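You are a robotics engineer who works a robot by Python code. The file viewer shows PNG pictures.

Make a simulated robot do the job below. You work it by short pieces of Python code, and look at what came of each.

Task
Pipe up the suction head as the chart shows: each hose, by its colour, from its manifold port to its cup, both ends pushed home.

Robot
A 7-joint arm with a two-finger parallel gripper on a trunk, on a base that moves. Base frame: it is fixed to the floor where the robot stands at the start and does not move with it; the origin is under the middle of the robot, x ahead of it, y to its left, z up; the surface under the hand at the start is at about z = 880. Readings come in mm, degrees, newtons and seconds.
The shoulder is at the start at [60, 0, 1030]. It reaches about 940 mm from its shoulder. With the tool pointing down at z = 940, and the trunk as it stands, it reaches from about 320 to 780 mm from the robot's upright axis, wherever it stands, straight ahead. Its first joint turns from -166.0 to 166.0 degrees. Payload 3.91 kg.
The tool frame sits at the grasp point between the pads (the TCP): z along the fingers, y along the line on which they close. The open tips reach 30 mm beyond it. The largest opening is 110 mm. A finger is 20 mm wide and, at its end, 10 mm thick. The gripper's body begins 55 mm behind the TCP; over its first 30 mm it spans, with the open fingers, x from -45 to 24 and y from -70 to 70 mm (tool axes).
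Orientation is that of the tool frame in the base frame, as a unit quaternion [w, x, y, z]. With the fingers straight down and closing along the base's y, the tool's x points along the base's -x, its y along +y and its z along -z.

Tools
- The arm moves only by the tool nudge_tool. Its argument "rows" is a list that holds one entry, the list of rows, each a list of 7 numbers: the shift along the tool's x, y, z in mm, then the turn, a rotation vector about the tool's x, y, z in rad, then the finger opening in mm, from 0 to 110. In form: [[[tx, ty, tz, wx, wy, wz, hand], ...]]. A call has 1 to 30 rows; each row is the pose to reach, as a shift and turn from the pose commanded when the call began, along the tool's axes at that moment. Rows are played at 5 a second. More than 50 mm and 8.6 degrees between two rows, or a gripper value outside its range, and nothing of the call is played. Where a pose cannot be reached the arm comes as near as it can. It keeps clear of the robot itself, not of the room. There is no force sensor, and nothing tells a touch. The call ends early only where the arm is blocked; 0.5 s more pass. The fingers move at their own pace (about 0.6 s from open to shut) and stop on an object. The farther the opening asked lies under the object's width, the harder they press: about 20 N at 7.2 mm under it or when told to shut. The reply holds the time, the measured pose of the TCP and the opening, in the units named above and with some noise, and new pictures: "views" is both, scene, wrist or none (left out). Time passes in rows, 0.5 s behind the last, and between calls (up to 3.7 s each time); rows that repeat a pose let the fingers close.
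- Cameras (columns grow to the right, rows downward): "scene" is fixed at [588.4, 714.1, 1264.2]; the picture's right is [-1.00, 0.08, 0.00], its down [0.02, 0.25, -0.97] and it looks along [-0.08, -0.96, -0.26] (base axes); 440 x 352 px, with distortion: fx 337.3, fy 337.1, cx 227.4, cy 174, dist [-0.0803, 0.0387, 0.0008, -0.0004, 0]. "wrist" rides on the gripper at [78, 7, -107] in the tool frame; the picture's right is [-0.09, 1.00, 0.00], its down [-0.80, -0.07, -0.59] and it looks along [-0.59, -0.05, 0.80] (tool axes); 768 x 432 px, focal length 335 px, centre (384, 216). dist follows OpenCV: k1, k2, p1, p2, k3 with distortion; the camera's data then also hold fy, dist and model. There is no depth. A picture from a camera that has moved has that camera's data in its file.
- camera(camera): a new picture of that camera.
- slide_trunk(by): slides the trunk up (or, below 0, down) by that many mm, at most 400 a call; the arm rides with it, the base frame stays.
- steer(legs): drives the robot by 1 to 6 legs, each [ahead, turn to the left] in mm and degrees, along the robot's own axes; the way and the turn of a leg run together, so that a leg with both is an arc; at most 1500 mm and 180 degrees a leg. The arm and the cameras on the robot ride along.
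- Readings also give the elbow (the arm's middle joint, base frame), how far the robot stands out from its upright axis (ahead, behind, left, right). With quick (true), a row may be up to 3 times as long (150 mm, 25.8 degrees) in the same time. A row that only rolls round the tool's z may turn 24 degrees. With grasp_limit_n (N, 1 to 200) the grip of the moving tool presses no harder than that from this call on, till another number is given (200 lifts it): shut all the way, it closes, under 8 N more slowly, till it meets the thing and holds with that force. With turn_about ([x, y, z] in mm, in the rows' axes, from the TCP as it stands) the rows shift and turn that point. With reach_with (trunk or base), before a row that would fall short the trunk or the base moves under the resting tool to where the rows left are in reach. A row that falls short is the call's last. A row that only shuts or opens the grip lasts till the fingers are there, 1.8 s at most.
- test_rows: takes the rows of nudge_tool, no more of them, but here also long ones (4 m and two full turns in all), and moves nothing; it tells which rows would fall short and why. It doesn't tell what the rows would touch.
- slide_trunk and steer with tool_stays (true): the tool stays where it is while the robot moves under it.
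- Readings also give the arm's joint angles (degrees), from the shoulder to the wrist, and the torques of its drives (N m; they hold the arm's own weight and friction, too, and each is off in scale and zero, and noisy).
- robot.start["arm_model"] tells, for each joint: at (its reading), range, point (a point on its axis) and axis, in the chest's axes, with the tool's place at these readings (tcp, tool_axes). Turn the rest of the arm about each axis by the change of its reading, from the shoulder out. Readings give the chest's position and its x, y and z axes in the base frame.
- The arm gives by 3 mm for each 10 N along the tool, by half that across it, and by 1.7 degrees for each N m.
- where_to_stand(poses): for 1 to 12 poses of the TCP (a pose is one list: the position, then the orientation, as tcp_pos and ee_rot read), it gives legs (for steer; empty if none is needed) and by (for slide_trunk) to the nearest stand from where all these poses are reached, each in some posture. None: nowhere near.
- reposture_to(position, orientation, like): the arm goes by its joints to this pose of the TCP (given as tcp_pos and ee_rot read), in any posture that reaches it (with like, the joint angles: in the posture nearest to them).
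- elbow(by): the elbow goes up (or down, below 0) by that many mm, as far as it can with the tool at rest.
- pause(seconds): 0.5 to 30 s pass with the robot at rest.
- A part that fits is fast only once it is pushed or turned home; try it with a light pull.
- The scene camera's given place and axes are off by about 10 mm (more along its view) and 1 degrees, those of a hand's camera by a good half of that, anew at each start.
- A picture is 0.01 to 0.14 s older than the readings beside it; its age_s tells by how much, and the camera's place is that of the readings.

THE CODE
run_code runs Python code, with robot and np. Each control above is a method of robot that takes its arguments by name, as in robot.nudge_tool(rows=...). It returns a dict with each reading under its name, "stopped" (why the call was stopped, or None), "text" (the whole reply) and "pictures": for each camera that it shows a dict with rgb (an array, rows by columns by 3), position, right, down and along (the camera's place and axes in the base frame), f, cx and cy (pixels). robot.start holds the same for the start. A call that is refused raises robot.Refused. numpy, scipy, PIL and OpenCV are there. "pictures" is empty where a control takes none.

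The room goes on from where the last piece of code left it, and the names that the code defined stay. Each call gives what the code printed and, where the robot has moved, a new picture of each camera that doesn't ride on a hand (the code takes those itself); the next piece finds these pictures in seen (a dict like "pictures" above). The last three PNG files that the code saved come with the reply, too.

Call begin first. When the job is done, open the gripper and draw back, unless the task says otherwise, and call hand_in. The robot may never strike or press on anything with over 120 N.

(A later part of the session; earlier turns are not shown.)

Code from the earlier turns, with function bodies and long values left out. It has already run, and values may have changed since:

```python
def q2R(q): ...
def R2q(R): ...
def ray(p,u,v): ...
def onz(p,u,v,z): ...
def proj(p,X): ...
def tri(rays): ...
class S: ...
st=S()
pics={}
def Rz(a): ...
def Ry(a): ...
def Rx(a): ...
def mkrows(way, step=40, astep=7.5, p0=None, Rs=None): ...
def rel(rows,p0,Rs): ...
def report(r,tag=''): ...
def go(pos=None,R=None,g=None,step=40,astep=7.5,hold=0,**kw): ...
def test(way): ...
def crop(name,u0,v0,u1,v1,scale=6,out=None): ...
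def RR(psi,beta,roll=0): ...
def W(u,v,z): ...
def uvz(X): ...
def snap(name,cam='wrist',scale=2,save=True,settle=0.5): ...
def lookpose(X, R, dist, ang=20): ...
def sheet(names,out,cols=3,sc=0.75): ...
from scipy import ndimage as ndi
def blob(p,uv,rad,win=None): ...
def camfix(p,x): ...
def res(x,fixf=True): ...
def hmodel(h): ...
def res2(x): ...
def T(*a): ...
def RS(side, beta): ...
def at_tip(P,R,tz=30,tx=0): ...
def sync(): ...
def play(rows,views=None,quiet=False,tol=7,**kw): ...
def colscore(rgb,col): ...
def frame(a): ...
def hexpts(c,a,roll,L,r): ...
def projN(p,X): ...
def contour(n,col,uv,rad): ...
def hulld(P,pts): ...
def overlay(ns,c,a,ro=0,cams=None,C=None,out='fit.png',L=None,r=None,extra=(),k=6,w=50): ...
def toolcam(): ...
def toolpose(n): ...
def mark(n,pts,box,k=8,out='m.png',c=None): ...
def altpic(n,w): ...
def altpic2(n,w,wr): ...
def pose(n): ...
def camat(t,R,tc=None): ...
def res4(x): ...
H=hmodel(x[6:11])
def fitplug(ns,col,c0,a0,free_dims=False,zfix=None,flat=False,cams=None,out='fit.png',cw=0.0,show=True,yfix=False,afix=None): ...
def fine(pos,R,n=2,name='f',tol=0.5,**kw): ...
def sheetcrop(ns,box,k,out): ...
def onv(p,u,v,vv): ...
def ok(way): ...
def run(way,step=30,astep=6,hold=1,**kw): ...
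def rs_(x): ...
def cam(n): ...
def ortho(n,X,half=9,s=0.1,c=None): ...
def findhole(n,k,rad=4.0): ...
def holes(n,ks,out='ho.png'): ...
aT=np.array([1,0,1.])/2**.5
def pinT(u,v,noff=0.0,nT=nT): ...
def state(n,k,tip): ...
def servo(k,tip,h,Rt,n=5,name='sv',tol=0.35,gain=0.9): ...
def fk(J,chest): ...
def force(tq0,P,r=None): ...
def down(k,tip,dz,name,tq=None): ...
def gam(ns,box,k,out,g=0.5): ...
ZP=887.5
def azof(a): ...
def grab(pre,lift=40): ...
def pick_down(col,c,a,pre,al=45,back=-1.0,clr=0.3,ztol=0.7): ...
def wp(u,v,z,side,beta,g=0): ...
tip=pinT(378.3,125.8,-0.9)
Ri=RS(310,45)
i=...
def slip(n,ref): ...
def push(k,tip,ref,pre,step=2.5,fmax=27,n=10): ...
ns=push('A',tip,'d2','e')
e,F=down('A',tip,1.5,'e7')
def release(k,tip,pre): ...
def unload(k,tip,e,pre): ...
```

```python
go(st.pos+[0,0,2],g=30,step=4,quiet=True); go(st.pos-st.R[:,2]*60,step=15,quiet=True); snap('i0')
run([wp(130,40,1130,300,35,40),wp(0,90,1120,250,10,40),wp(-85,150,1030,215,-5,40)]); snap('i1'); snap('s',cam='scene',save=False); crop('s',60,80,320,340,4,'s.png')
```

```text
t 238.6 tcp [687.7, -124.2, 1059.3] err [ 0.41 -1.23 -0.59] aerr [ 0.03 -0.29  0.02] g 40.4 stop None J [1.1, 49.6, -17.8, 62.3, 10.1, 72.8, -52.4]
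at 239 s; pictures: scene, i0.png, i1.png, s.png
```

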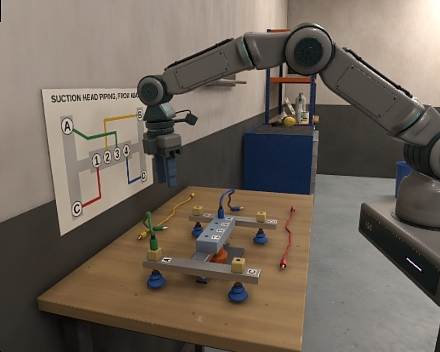

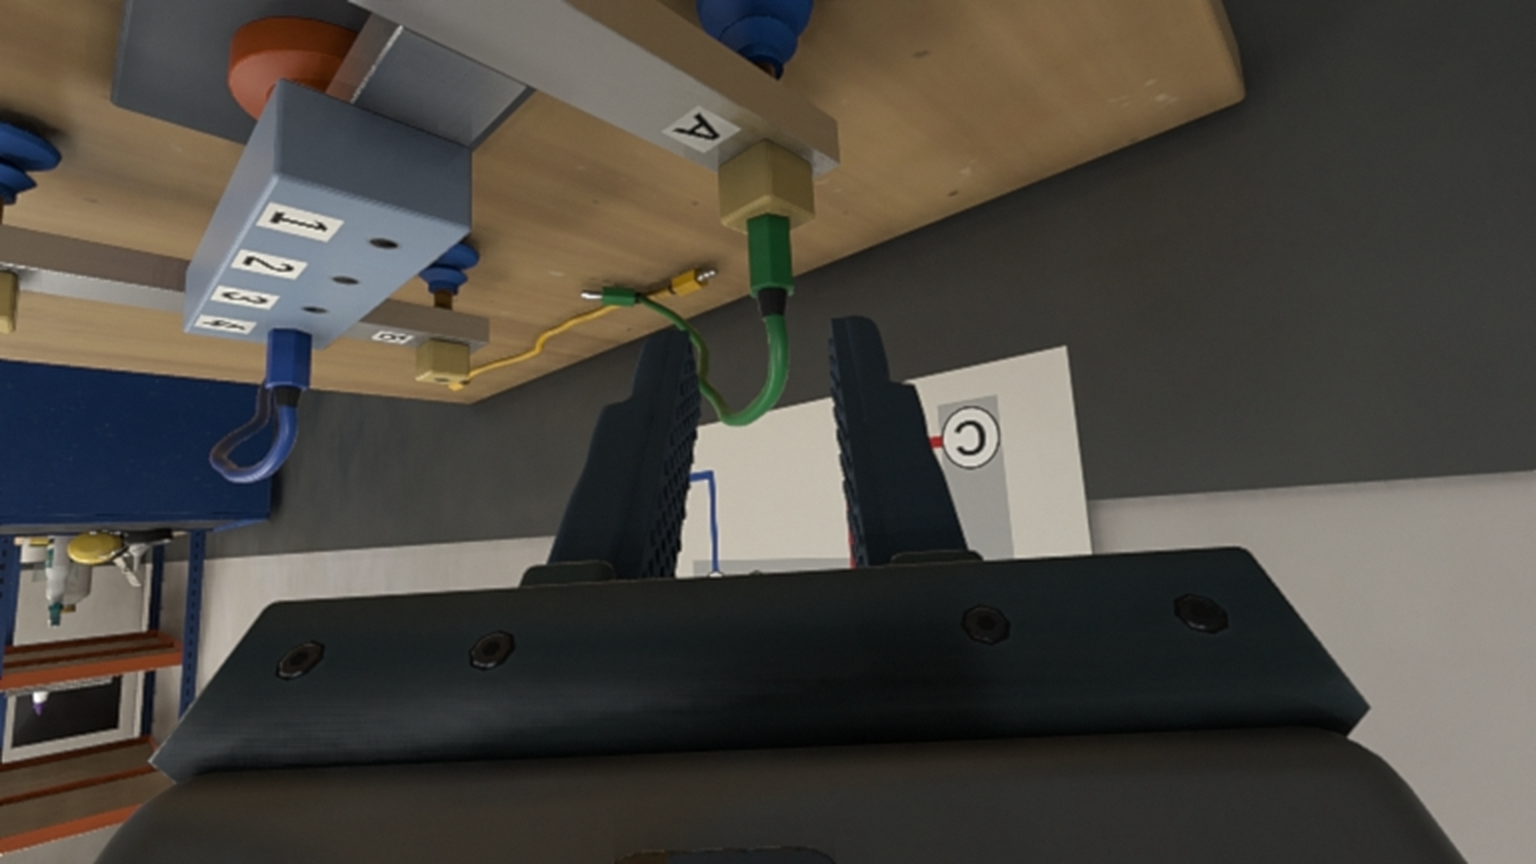

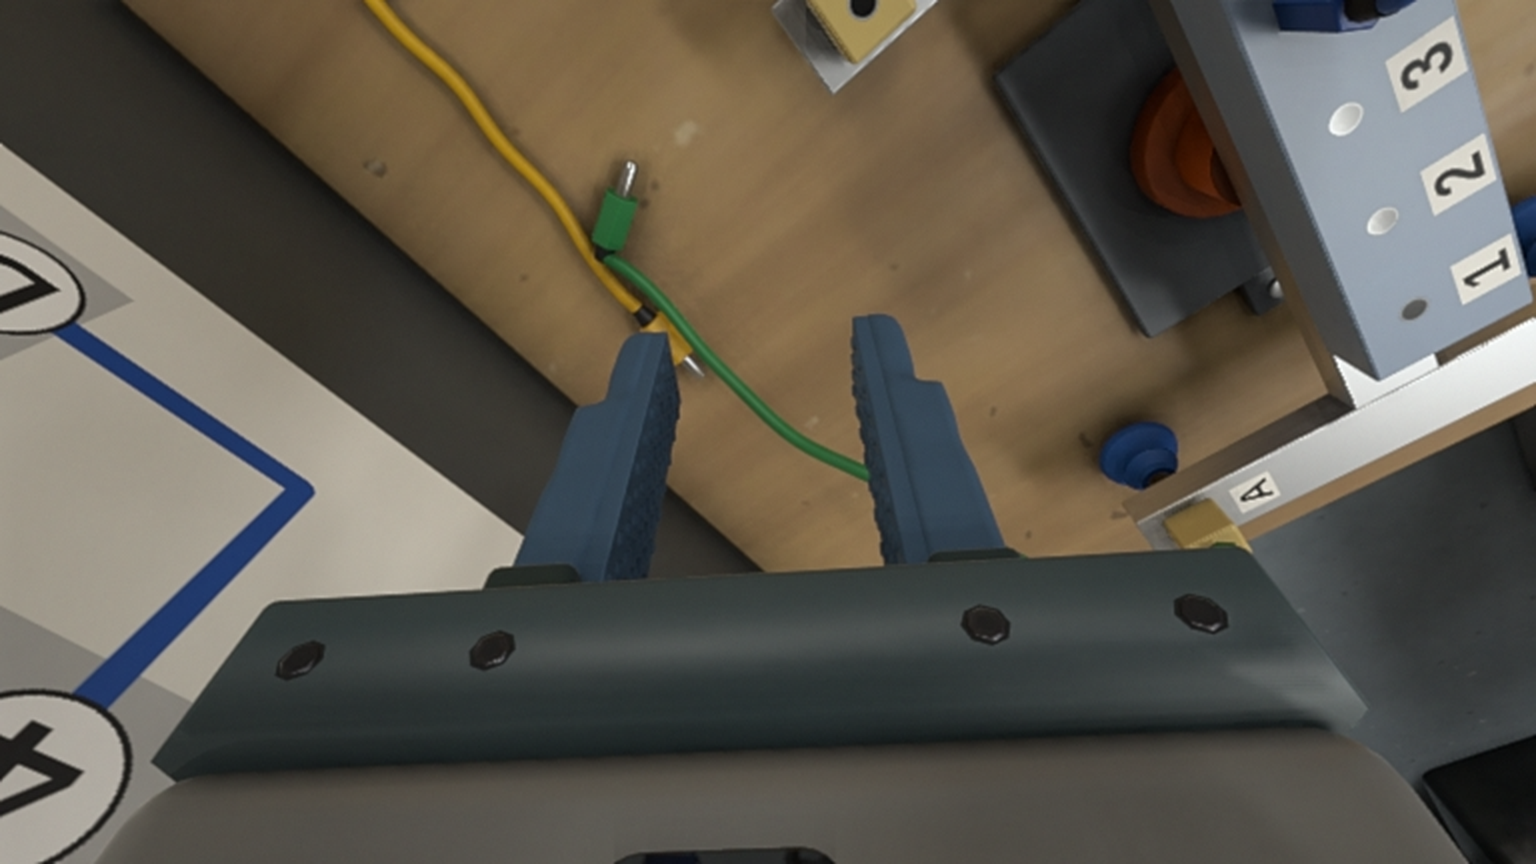

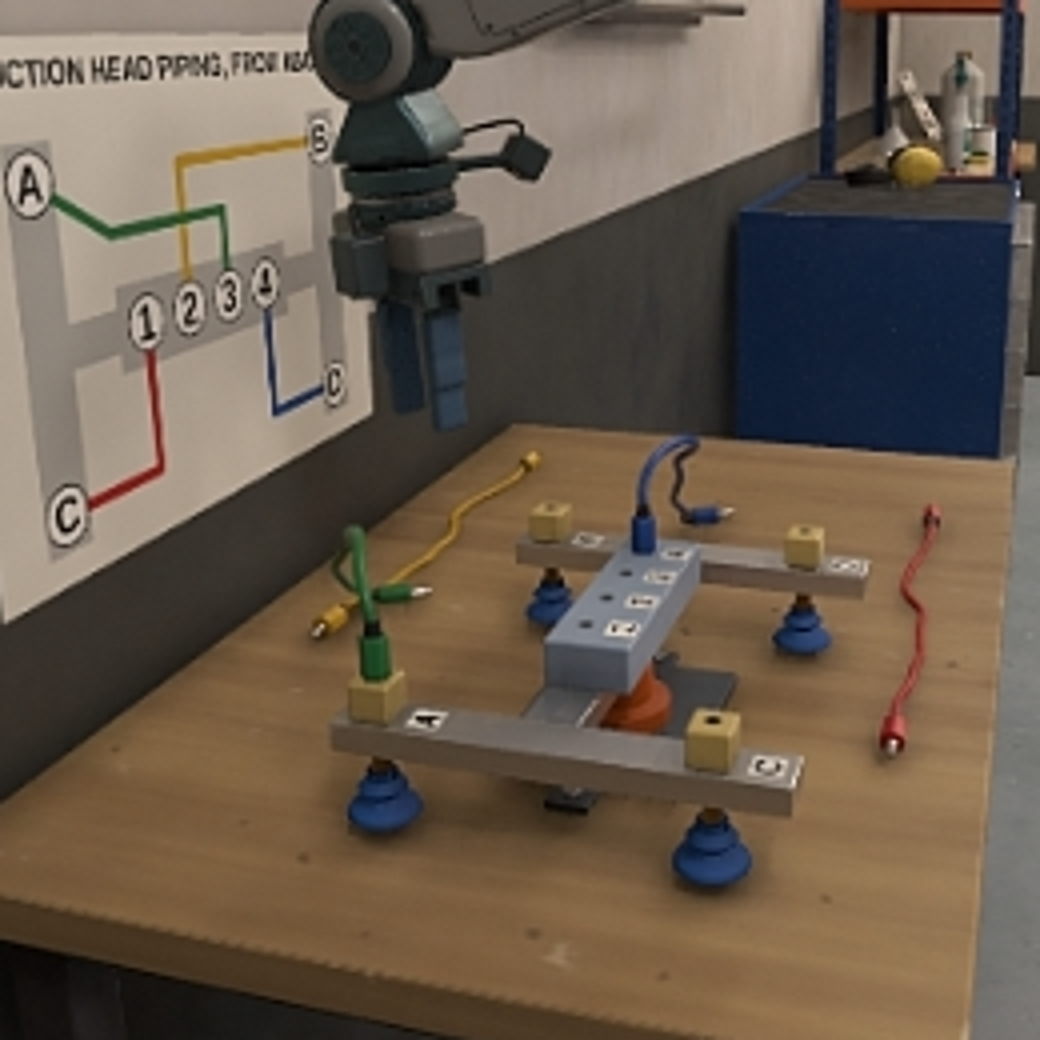

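```python
c1=cam('i1'); P1=onz(c1,304,123,ZP); P2=onz(c1,311,98,ZP)
c,a,ro=fitplug(['i1'],'green',(P1+P2)/2,P2-P1,zfix=ZP,flat=True)
for uv in [(250,72),(275,97),(290,122),(305,140),(333,170)]: print('yellow',uvz(onz(c1,*uv,884)))
Rg=RS(azof(a),6); run([(at_tip(c+a*7+[0,0,60],Rg),Rg,24)]); snap('i2'); c,a,ro=fitplug(['i2'],'green',c,a,zfix=ZP,flat=True)
```

```text
c [-123.25  206.44  887.5 ] a(uvz) [-0.477, -0.879, 0.0] az -118.5 el 0.0 roll 16 L 21.00 r 7.40 mad 0.89
yellow [-174.42  218.64  884.  ]
yellow [-148.72  218.17  884.  ]
yellow [-126.62  224.37  884.  ]
yellow [-107.2   226.24  884.  ]
yellow [-70.43 227.44 884.  ]
 t 240.6 tcp [714.4, -182.7, 978.6] err [-1.6  -1.94  1.26] aerr [-0.04  0.13  0.03] g 23.7 stop None J [7.4, 56.6, -18.1, 62.8, 20.9, 58.2, -36.8]
c [-124.71  204.97  887.5 ] a(uvz) [-0.442, -0.897, -0.0] az -116.2 el -0.0 roll 52 L 21.00 r 7.40 mad 0.15
at 241 s; pictures: scene, i2.png, fit.png
```

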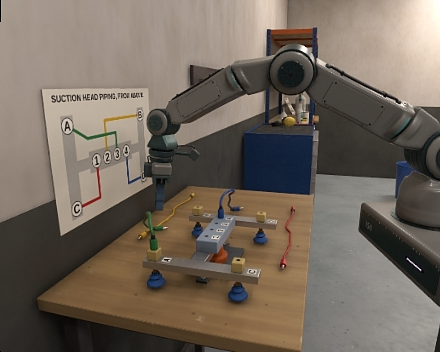

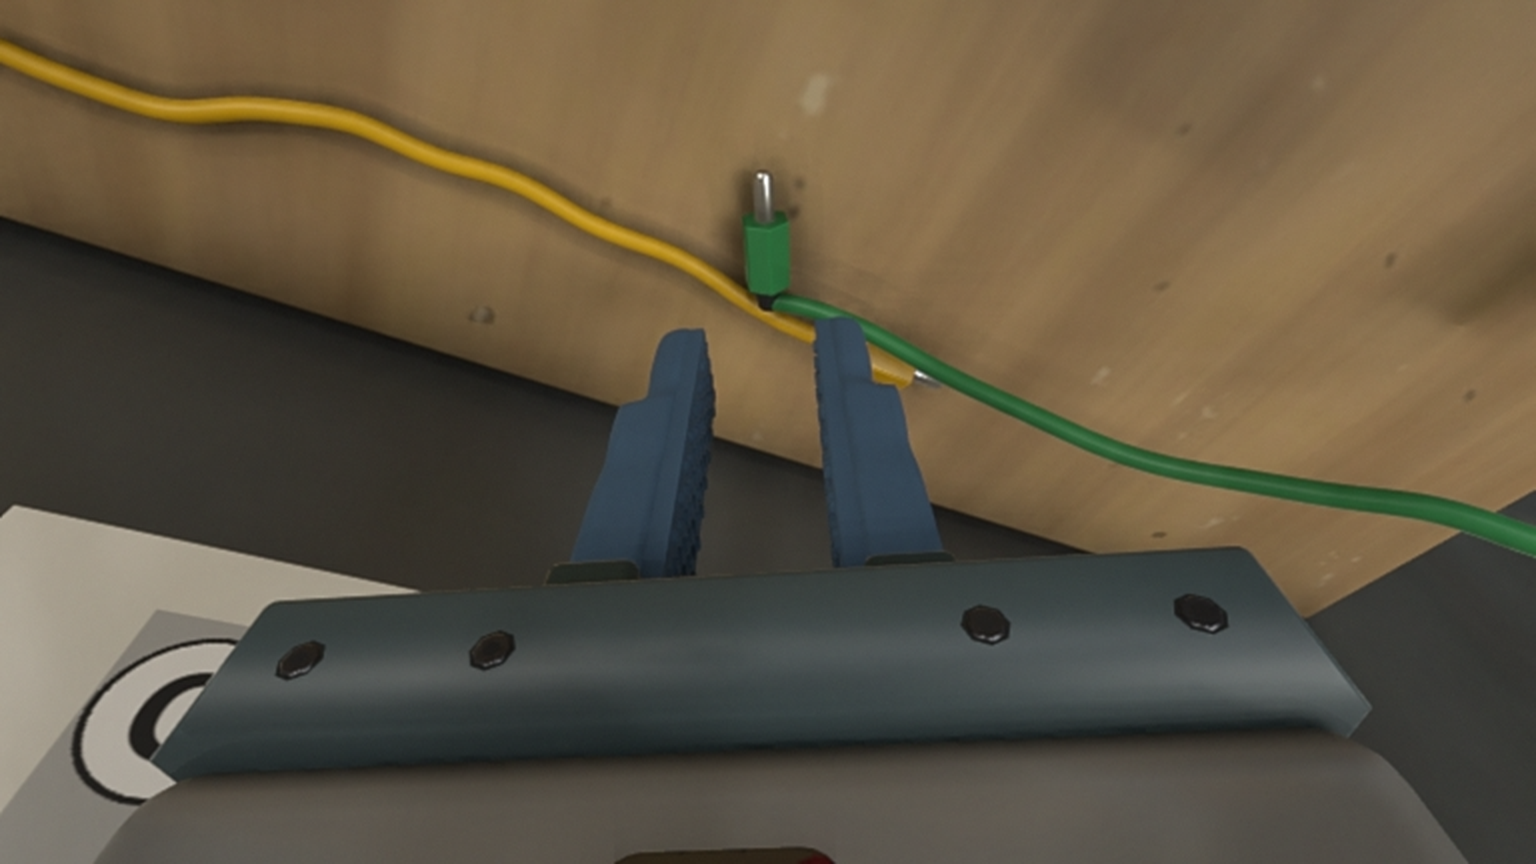

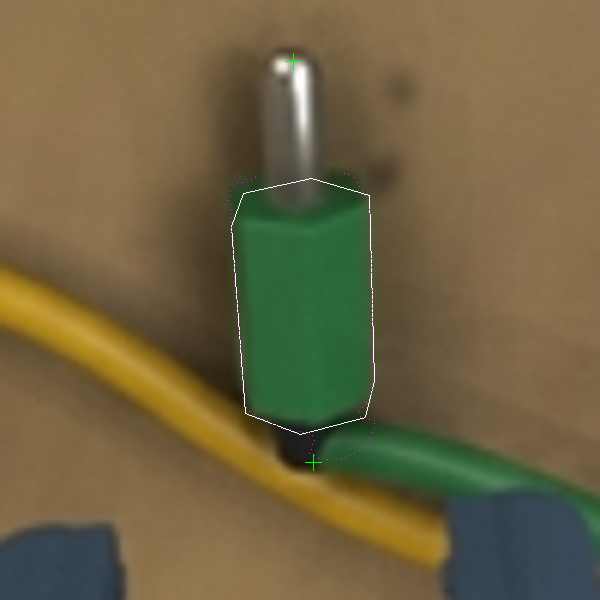

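```python
Rg=RS(azof(a),3); G=np.r_[c[:2]+a[:2]*4,882.5]
run([(at_tip(G+[0,0,18],Rg),Rg,26)],step=12); snap('i3',save=False); c,a,ro=fitplug(['i3'],'green',c,a,zfix=ZP,flat=True,show=False)
t,R=pose('i3'); G=np.r_[c[:2]+a[:2]*4,882.0]; e=G-(t+R@[0,0,30]); print(e)
go(st.pos+e,step=5,hold=1); snap('i4',save=False); go(g=16,hold=1,quiet=True); go(g=0,hold=3)
go(st.pos+[0,0,14],step=6); snap('i5',save=False)
gam(['i3','i4','i5'],(320,100,450,250),4,'k1.png',0.8)
t,R=pose('i5'); boot=t+R@[-22.5,0,25]; print(uvz(boot),np.linalg.norm((boot-H['A'])[:2]))
```

```text
t 242.4 tcp [718.9, -180.1, 931.5] err [0.29 0.6  1.04] aerr [-0.2   0.12  0.08] g 26.5 stop None J [6.9, 62.4, -18.6, 59.0, 20.3, 58.6, -33.1]
c [-124.38  204.5   887.5 ] a(uvz) [-0.436, -0.9, -0.0] az -115.9 el -0.0 roll 9 L 21.00 r 7.40 mad 0.40
[ -0.54  -0.04 -20.  ]
 t 244.1 tcp [718.6, -181.3, 914.0] err [ 0.53 -0.56  3.55] aerr [-0.52 -0.25  0.18] g 26.4 stop None J [7.2, 63.9, -18.2, 59.1, 20.4, 56.8, -33.3]
 t 247.6 tcp [718.9, -182.5, 914.5] err [ 0.83 -1.76  4.05] aerr [-0.39 -0.58  0.19] g 14.0 stop None J [7.3, 63.7, -18.0, 59.5, 20.6, 56.2, -33.5]
 t 248.7 tcp [717.9, -180.3, 924.7] err [-0.17  0.44  0.25] aerr [-0.05 -0.45  0.32] g 14.0 stop None J [7.2, 62.6, -18.0, 59.9, 20.4, 57.1, -33.5]
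[-115.8   220.3   900.33] 276.2068993633906
at 249 s; pictures: scene, k1.png
```

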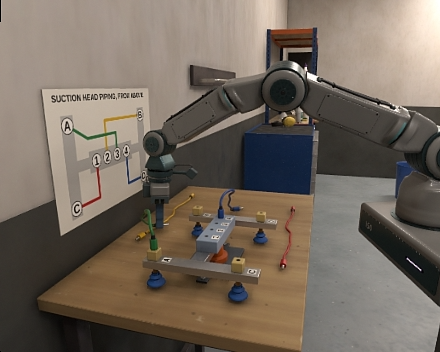

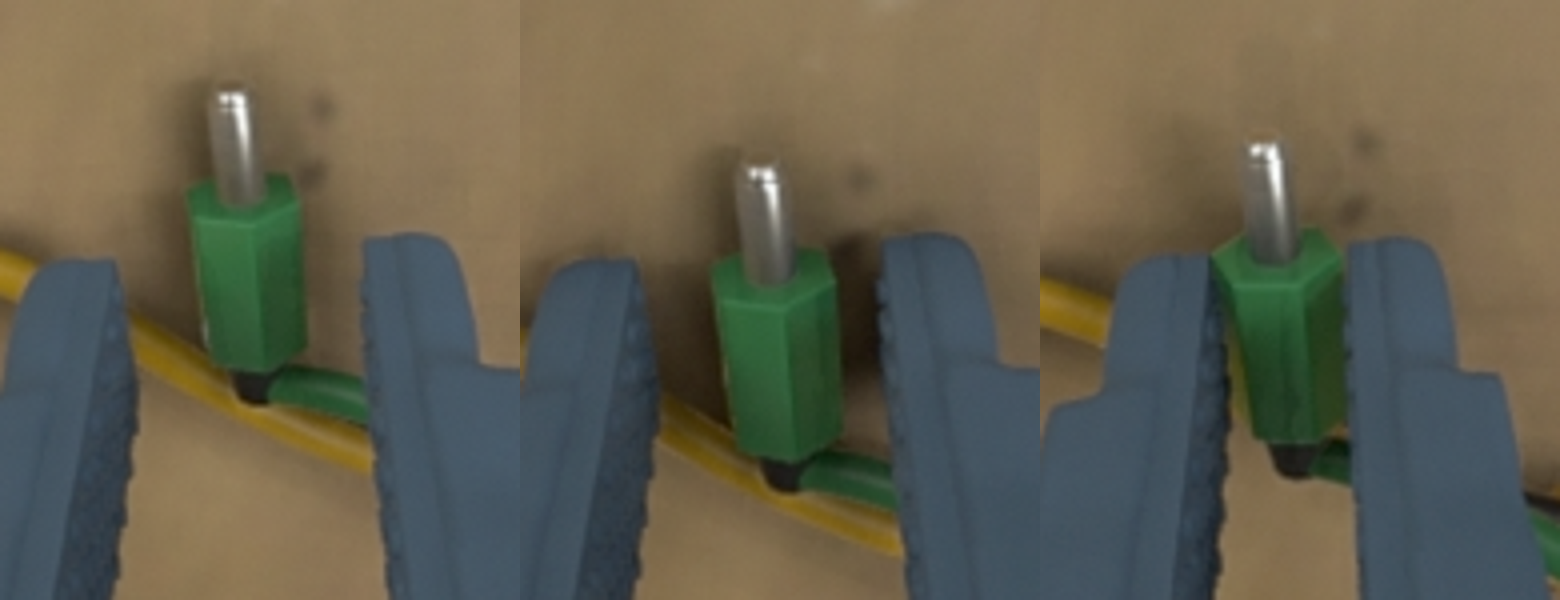

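```python
def wboot(u,v,z,side,g=0):
    R=RS(side,3); return (W(u,v,z)-R@[-22.5,0,25],R,g)
run([wboot(-126,198,903,215),wboot(-139,172,900,176)],step=8,astep=4); snap('i6')
go(st.pos-[0,0,11],step=4,hold=1); go(g=26,hold=2); go(st.pos+[0,0,50],step=12); snap('i7')
```

```text
t 253.0 tcp [682.0, -205.8, 923.7] err [-0.12 -0.11 -0.09] aerr [-0.14 -0.    0.3 ] g 13.9 stop None J [17.4, 58.9, -3.5, 65.2, 7.2, 56.2, -98.4]
 t 254.1 tcp [682.3, -207.7, 914.7] err [ 0.18 -2.01  1.91] aerr [-0.07 -0.09  0.13] g 13.9 stop None J [17.6, 60.0, -3.4, 64.9, 7.2, 55.4, -98.5]
 t 255.1 tcp [682.0, -206.7, 912.8] err [-0.12 -1.01  0.01] aerr [-0.07 -0.09  0.13] g 25.7 stop None J [17.5, 60.1, -3.4, 65.0, 7.2, 55.2, -98.5]
 t 256.5 tcp [680.6, -207.1, 964.9] err [-1.52 -1.41  2.11] aerr [-0.09 -0.25  0.13] g 25.7 stop None J [17.6, 55.4, -3.4, 65.4, 6.6, 59.4, -97.9]
at 257 s; pictures: scene, i6.png, i7.png
```

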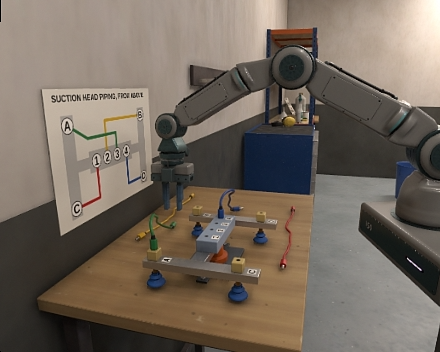

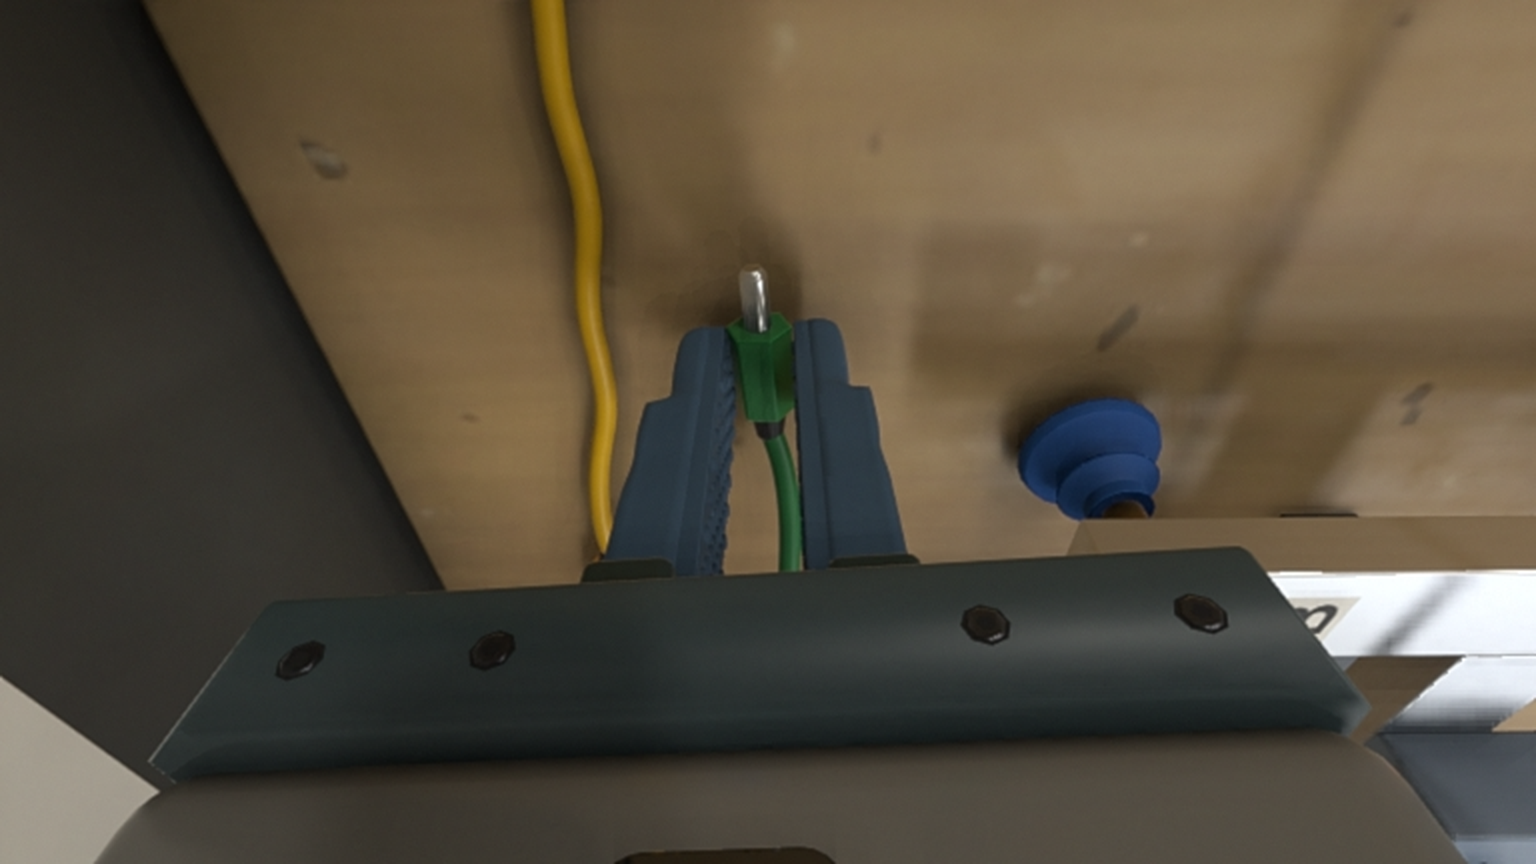

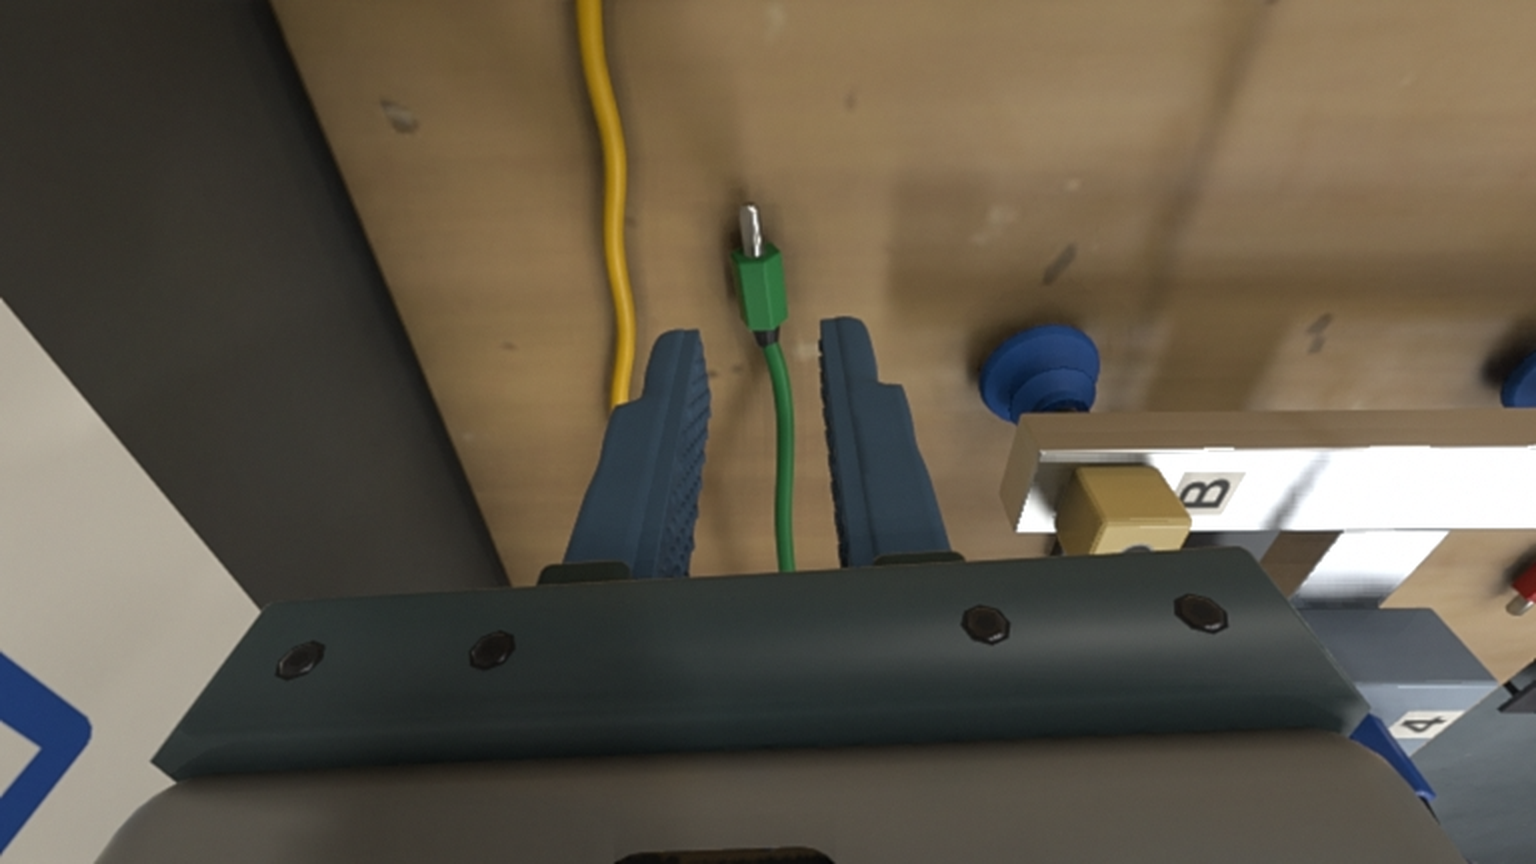

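```python
c1=cam('i7'); P1=onz(c1,383,160,ZP); P2=onz(c1,377,130,ZP)
c,a,ro=fitplug(['i7'],'green',(P1+P2)/2,P2-P1,zfix=ZP,flat=True,show=False)
Rp=RS(azof(a),-45); run([(at_tip(c+[0,0,50],Rp),Rp,28),(at_tip(c+[0,0,25],Rp),Rp,28)],step=15,astep=5); snap('j1')
c,a,ro=fitplug(['i7','j1'],'green',c,a); snap('s',cam='scene',save=False); crop('s',90,120,260,290,6,'s.png')
```

```text
c [-156.27  173.82  887.5 ] a(uvz) [-0.994, 0.113, 0.0] az 173.5 el 0.0 roll 13 L 21.00 r 7.40 mad 0.18
 t 259.9 tcp [688.6, -178.8, 934.2] err [-0.42  0.14  0.49] aerr [-0.22 -0.07  0.08] g 27.8 stop None J [-11.0, 68.3, -29.5, 62.5, -19.4, 62.1, -69.8]
c [-156.19  173.43  887.79] a(uvz) [-0.994, 0.11, -0.02] az 173.7 el -1.2 roll 15 L 21.00 r 7.40 mad 0.48
at 260 s; pictures: scene, j1.png, fit.png, s.png
```

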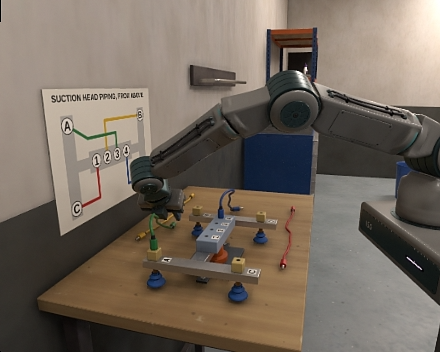

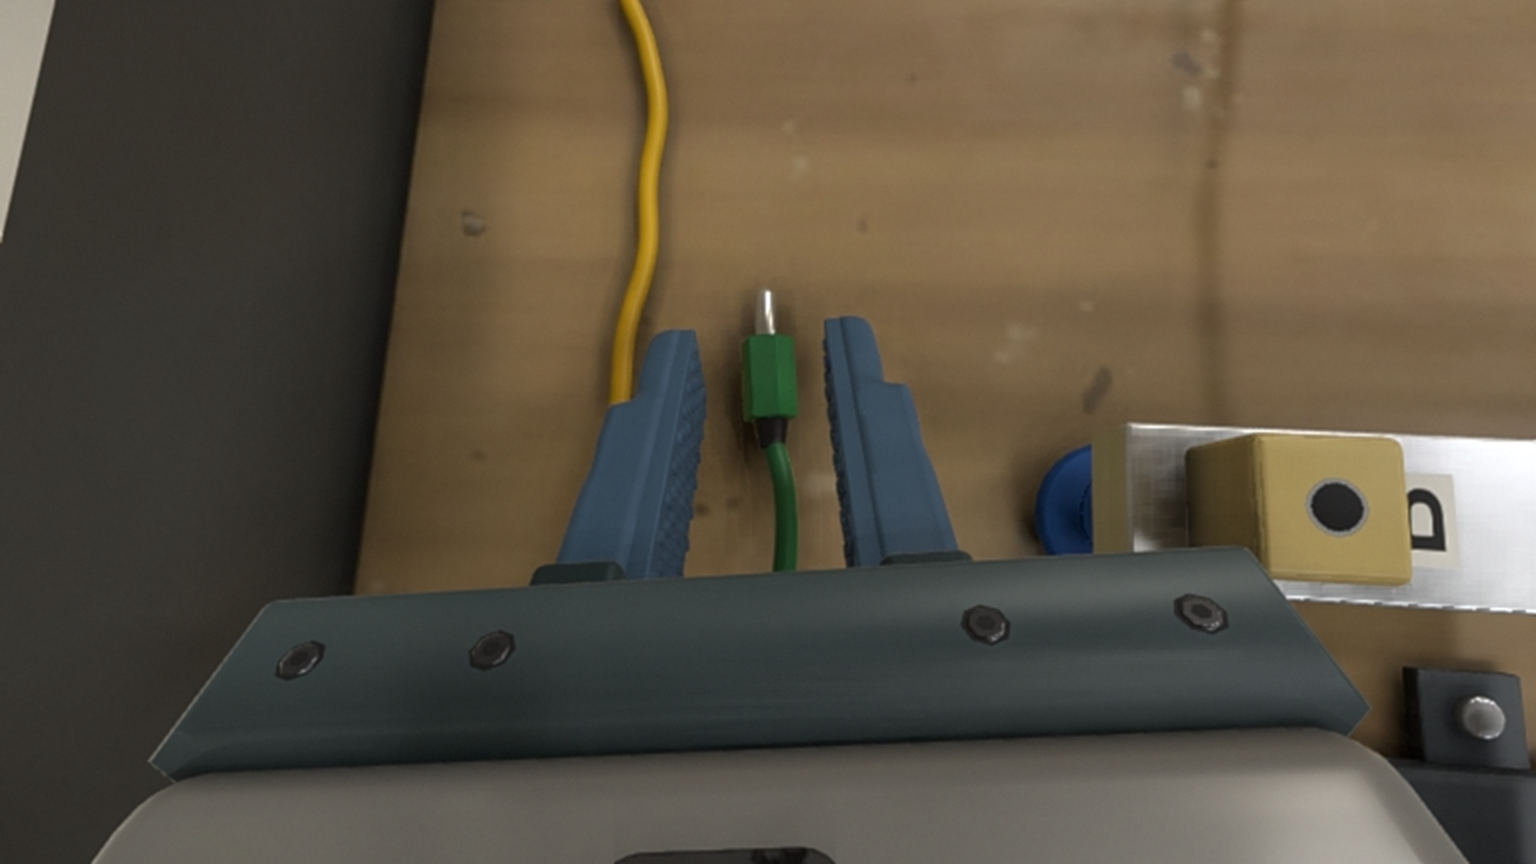

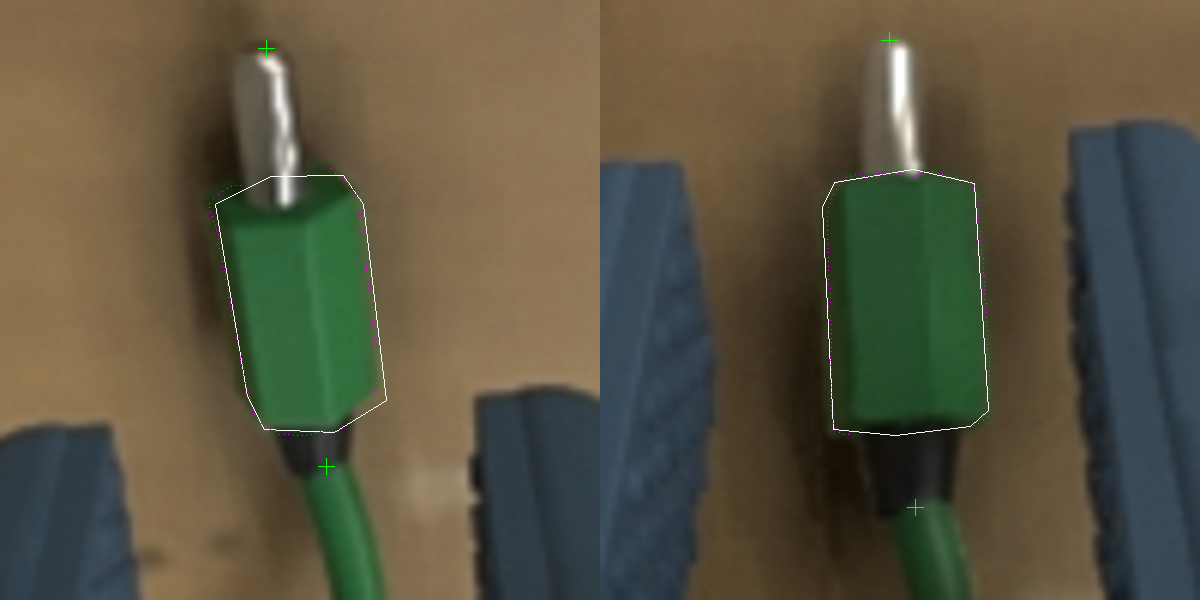

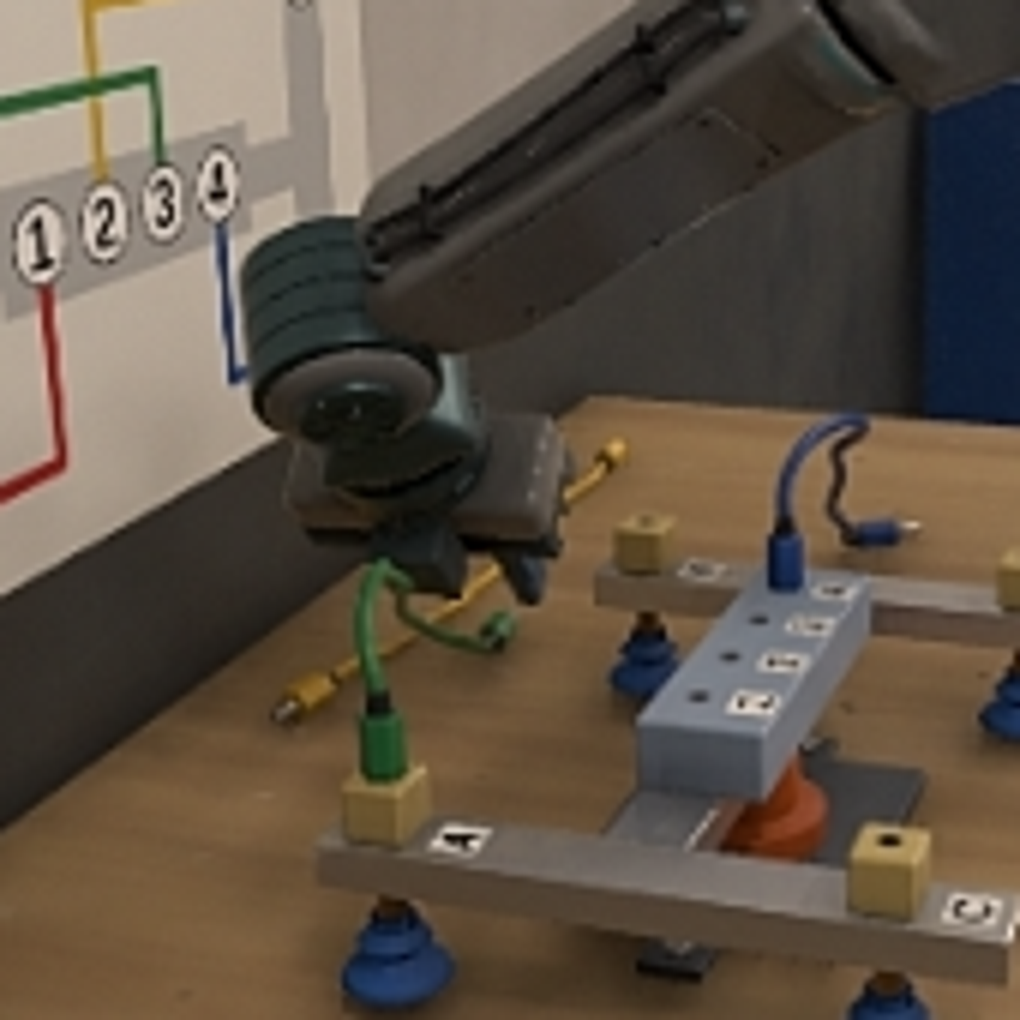

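```python
c[2]=ZP; a[2]=0; a/=np.linalg.norm(a)
c,a=pick_down('green',c,a,'j2'); grab('j3',lift=30)
gam(['j2','j3a','j3b'],(335,110,435,250),6,'k1.png',0.8)
```

```text
c [-156.68  174.16  887.5 ] a(uvz) [-0.995, 0.099, -0.0] az 174.3 el -0.0 roll 11 L 21.00 r 7.40 mad 0.16
  need [ 1.21 -0.13 -5.03] [-0.01  0.07 -0.83] F [0. 0. 0.]
c [-156.09  173.16  887.5 ] a(uvz) [-0.996, 0.094, -0.0] az 174.6 el -0.0 roll 10 L 21.00 r 7.40 mad 0.13
  need [ 0.39 -0.59 -1.23] [ 0.05  0.05 -1.15] F [ 0.09  0.07 -0.1 ]
c [-157.5   175.52  887.5 ] a(uvz) [-0.995, 0.098, 0.0] az 174.3 el 0.0 roll 11 L 21.00 r 7.40 mad 0.11
  need [ 0.46  1.8  -0.55] [ 0.1  -0.02  0.08] F [-0.07  0.14 -0.13]
c [-157.    174.82  887.5 ] a(uvz) [-0.995, 0.097, 0.0] az 174.4 el 0.0 roll 57 L 21.00 r 7.40 mad 0.10
  need [-0.43  1.35 -1.72] [ 0.07  0.07 -0.01] F [-0.03  0.15 -0.33]
c [-156.41  178.79  887.5 ] a(uvz) [-0.996, 0.09, -0.0] az 174.8 el -0.0 roll 26 L 21.00 r 7.40 mad 0.17
  need [-0.41  4.71  0.16] [ 0.09  0.02 -0.39] F [-0.02  0.09 -0.25]
c [-154.75  186.11  887.5 ] a(uvz) [-0.996, 0.094, -0.0] az 174.6 el -0.0 roll 51 L 21.00 r 7.40 mad 0.14
  need [-0.49  6.71 -0.1 ] [ 0.01  0.04 -0.1 ] F [-0.27  0.15 -0.63]
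c [-153.28  190.19  887.5 ] a(uvz) [-0.994, 0.109, 0.0] az 173.7 el 0.0 roll 11 L 21.00 r 7.40 mad 0.13
  need [-2.19  5.17  0.75] [0.07 0.04 0.73] F [-0.31 -0.24  0.1 ]
 t 270.3 tcp [699.5, -184.4, 907.3] err [-0.04 -1.25 -1.02] aerr [-0.11 -0.06  0.31] g 13.8 stop None J [-9.0, 72.9, -28.6, 56.1, -18.7, 64.3, -69.2]
noff -0.8505596570508942
 t 271.7 tcp [700.9, -182.8, 937.1] err [ 1.36  0.35 -1.22] aerr [-0.11 -0.06  0.31] g 13.8 stop None J [-9.2, 70.0, -28.7, 56.9, -19.1, 65.8, -70.6]
at 272 s; pictures: scene, fit.png, k1.png
```

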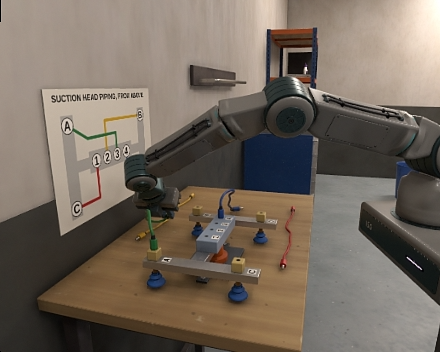

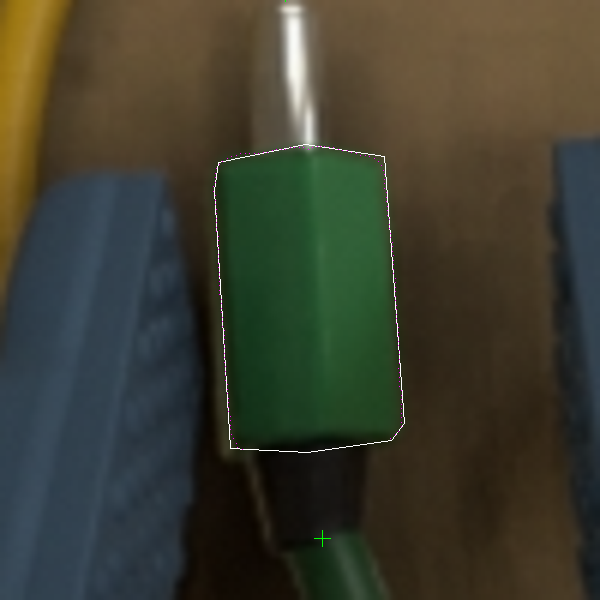

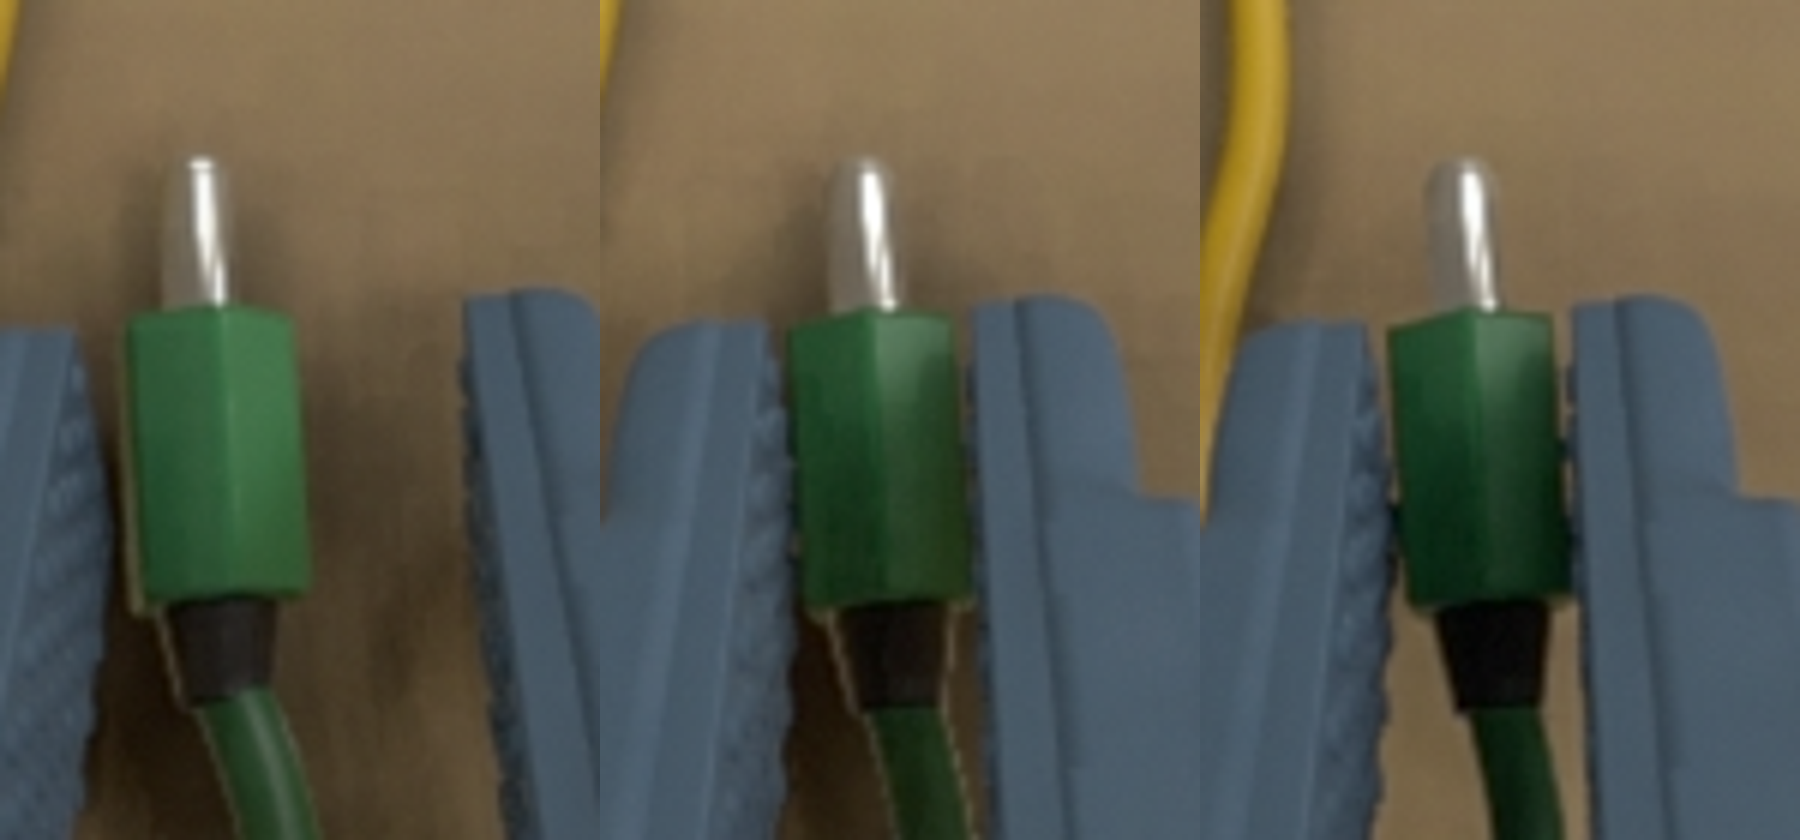

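```python
run([wp(-120,175,990,176,-30),wp(-80,150,1060,185,0),wp(-55,100,1095,215,25)],step=15,astep=4); snap('j4'); snap('s',cam='scene',save=False); crop('s',90,100,280,290,5,'s.png')
```

```text
t 277.2 tcp [637.0, -84.9, 1120.4] err [-0.47  2.34 -1.79] aerr [-0.41 -0.16  0.05] g 13.8 stop None J [9.5, 26.6, -7.4, 94.2, 31.2, 47.2, -70.8]
at 278 s; pictures: scene, j4.png, s.png
```

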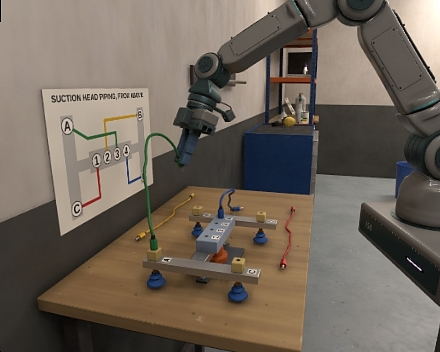

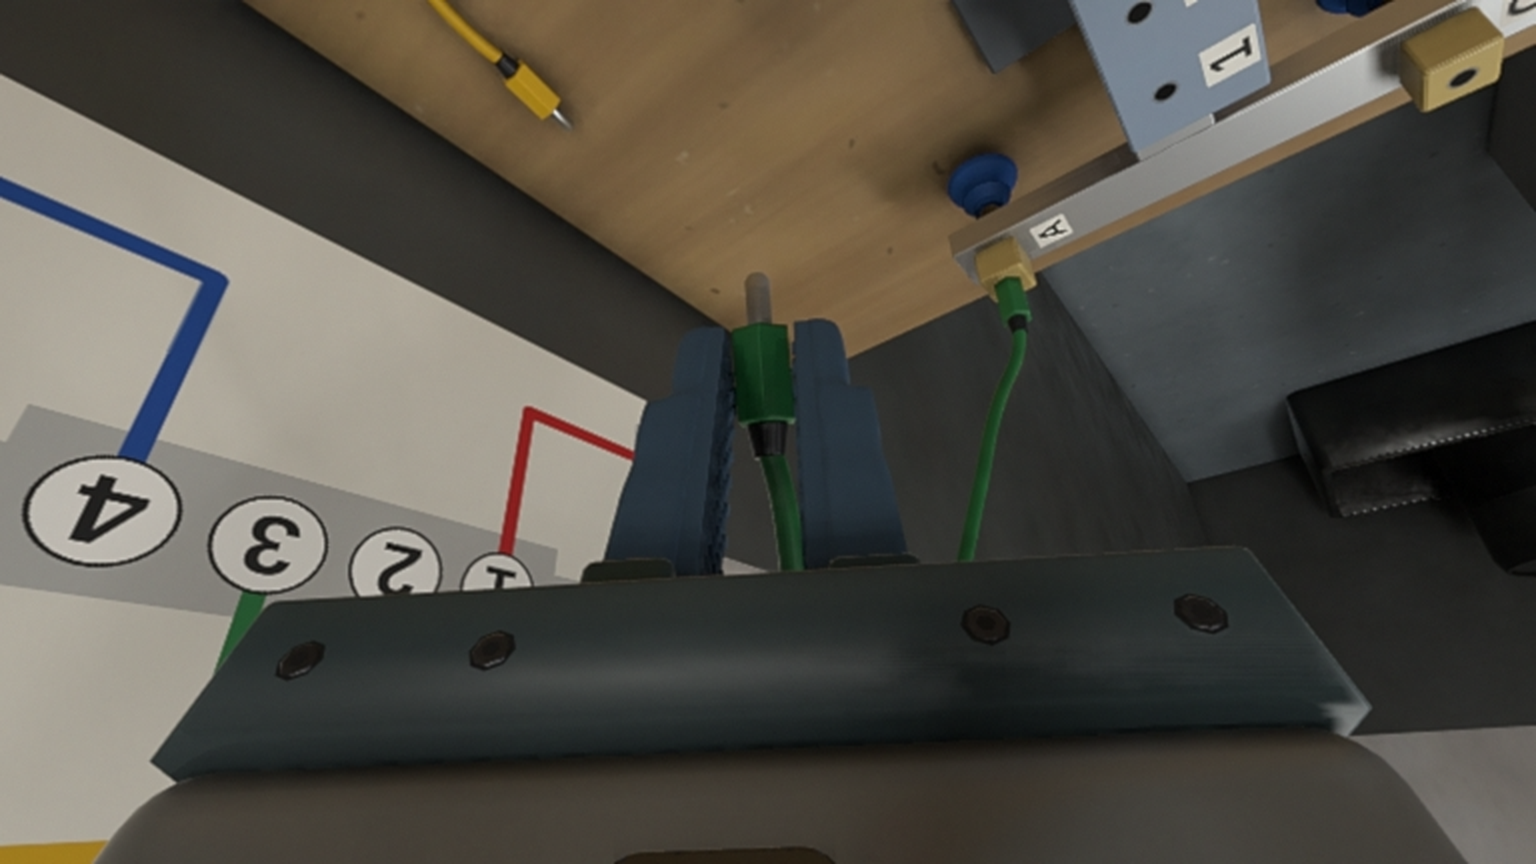

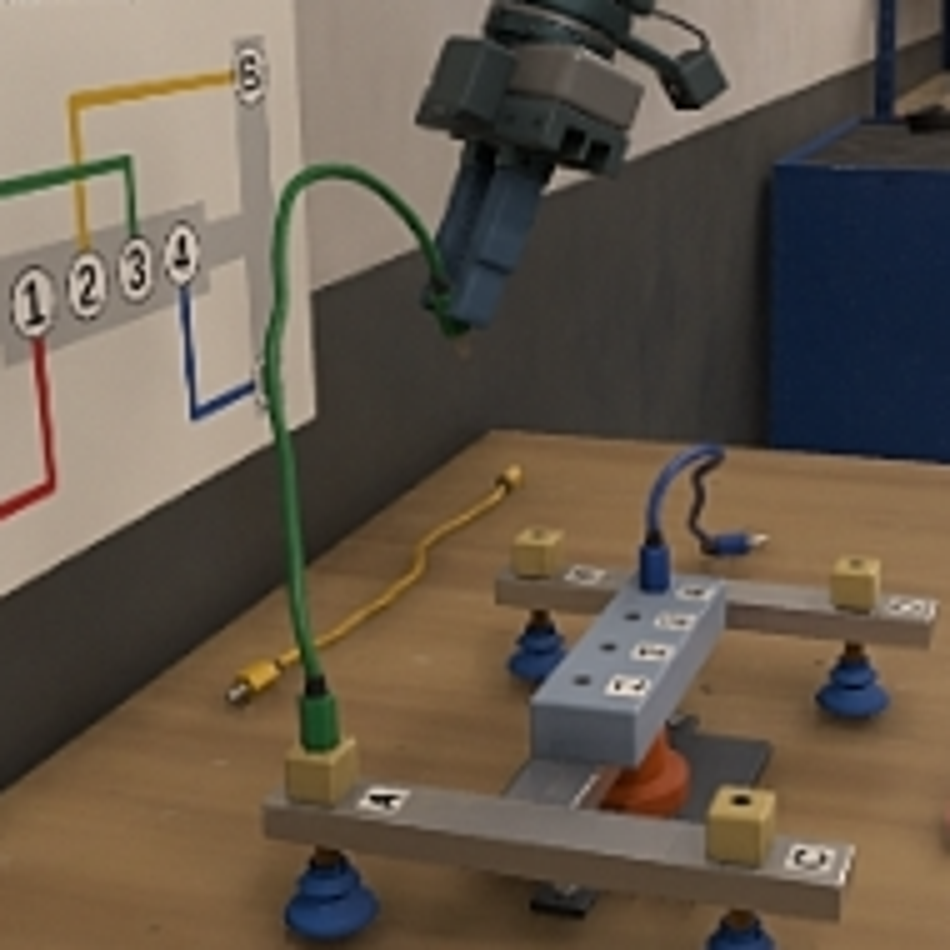

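```python
run([wp(-25,30,1085,255,40),wp(-18,0,1050,275,45),wp(-18,0,1018,275,45)],step=12,astep=4); snap('j5'); snap('s',cam='scene',save=False); crop('s',90,100,280,290,5,'s.png')
gam(['j3b','j5'],(335,60,435,250),5,'k1.png',0.7)
```

```text
t 282.4 tcp [544.1, -3.6, 1039.2] err [-1.87 -0.13 -0.01] aerr [-0.04 -0.05  0.34] g 13.8 stop None J [-38.5, 22.3, -33.7, 133.2, 48.6, -15.7, -16.8]
at 283 s; pictures: scene, j5.png, s.png, k1.png
```

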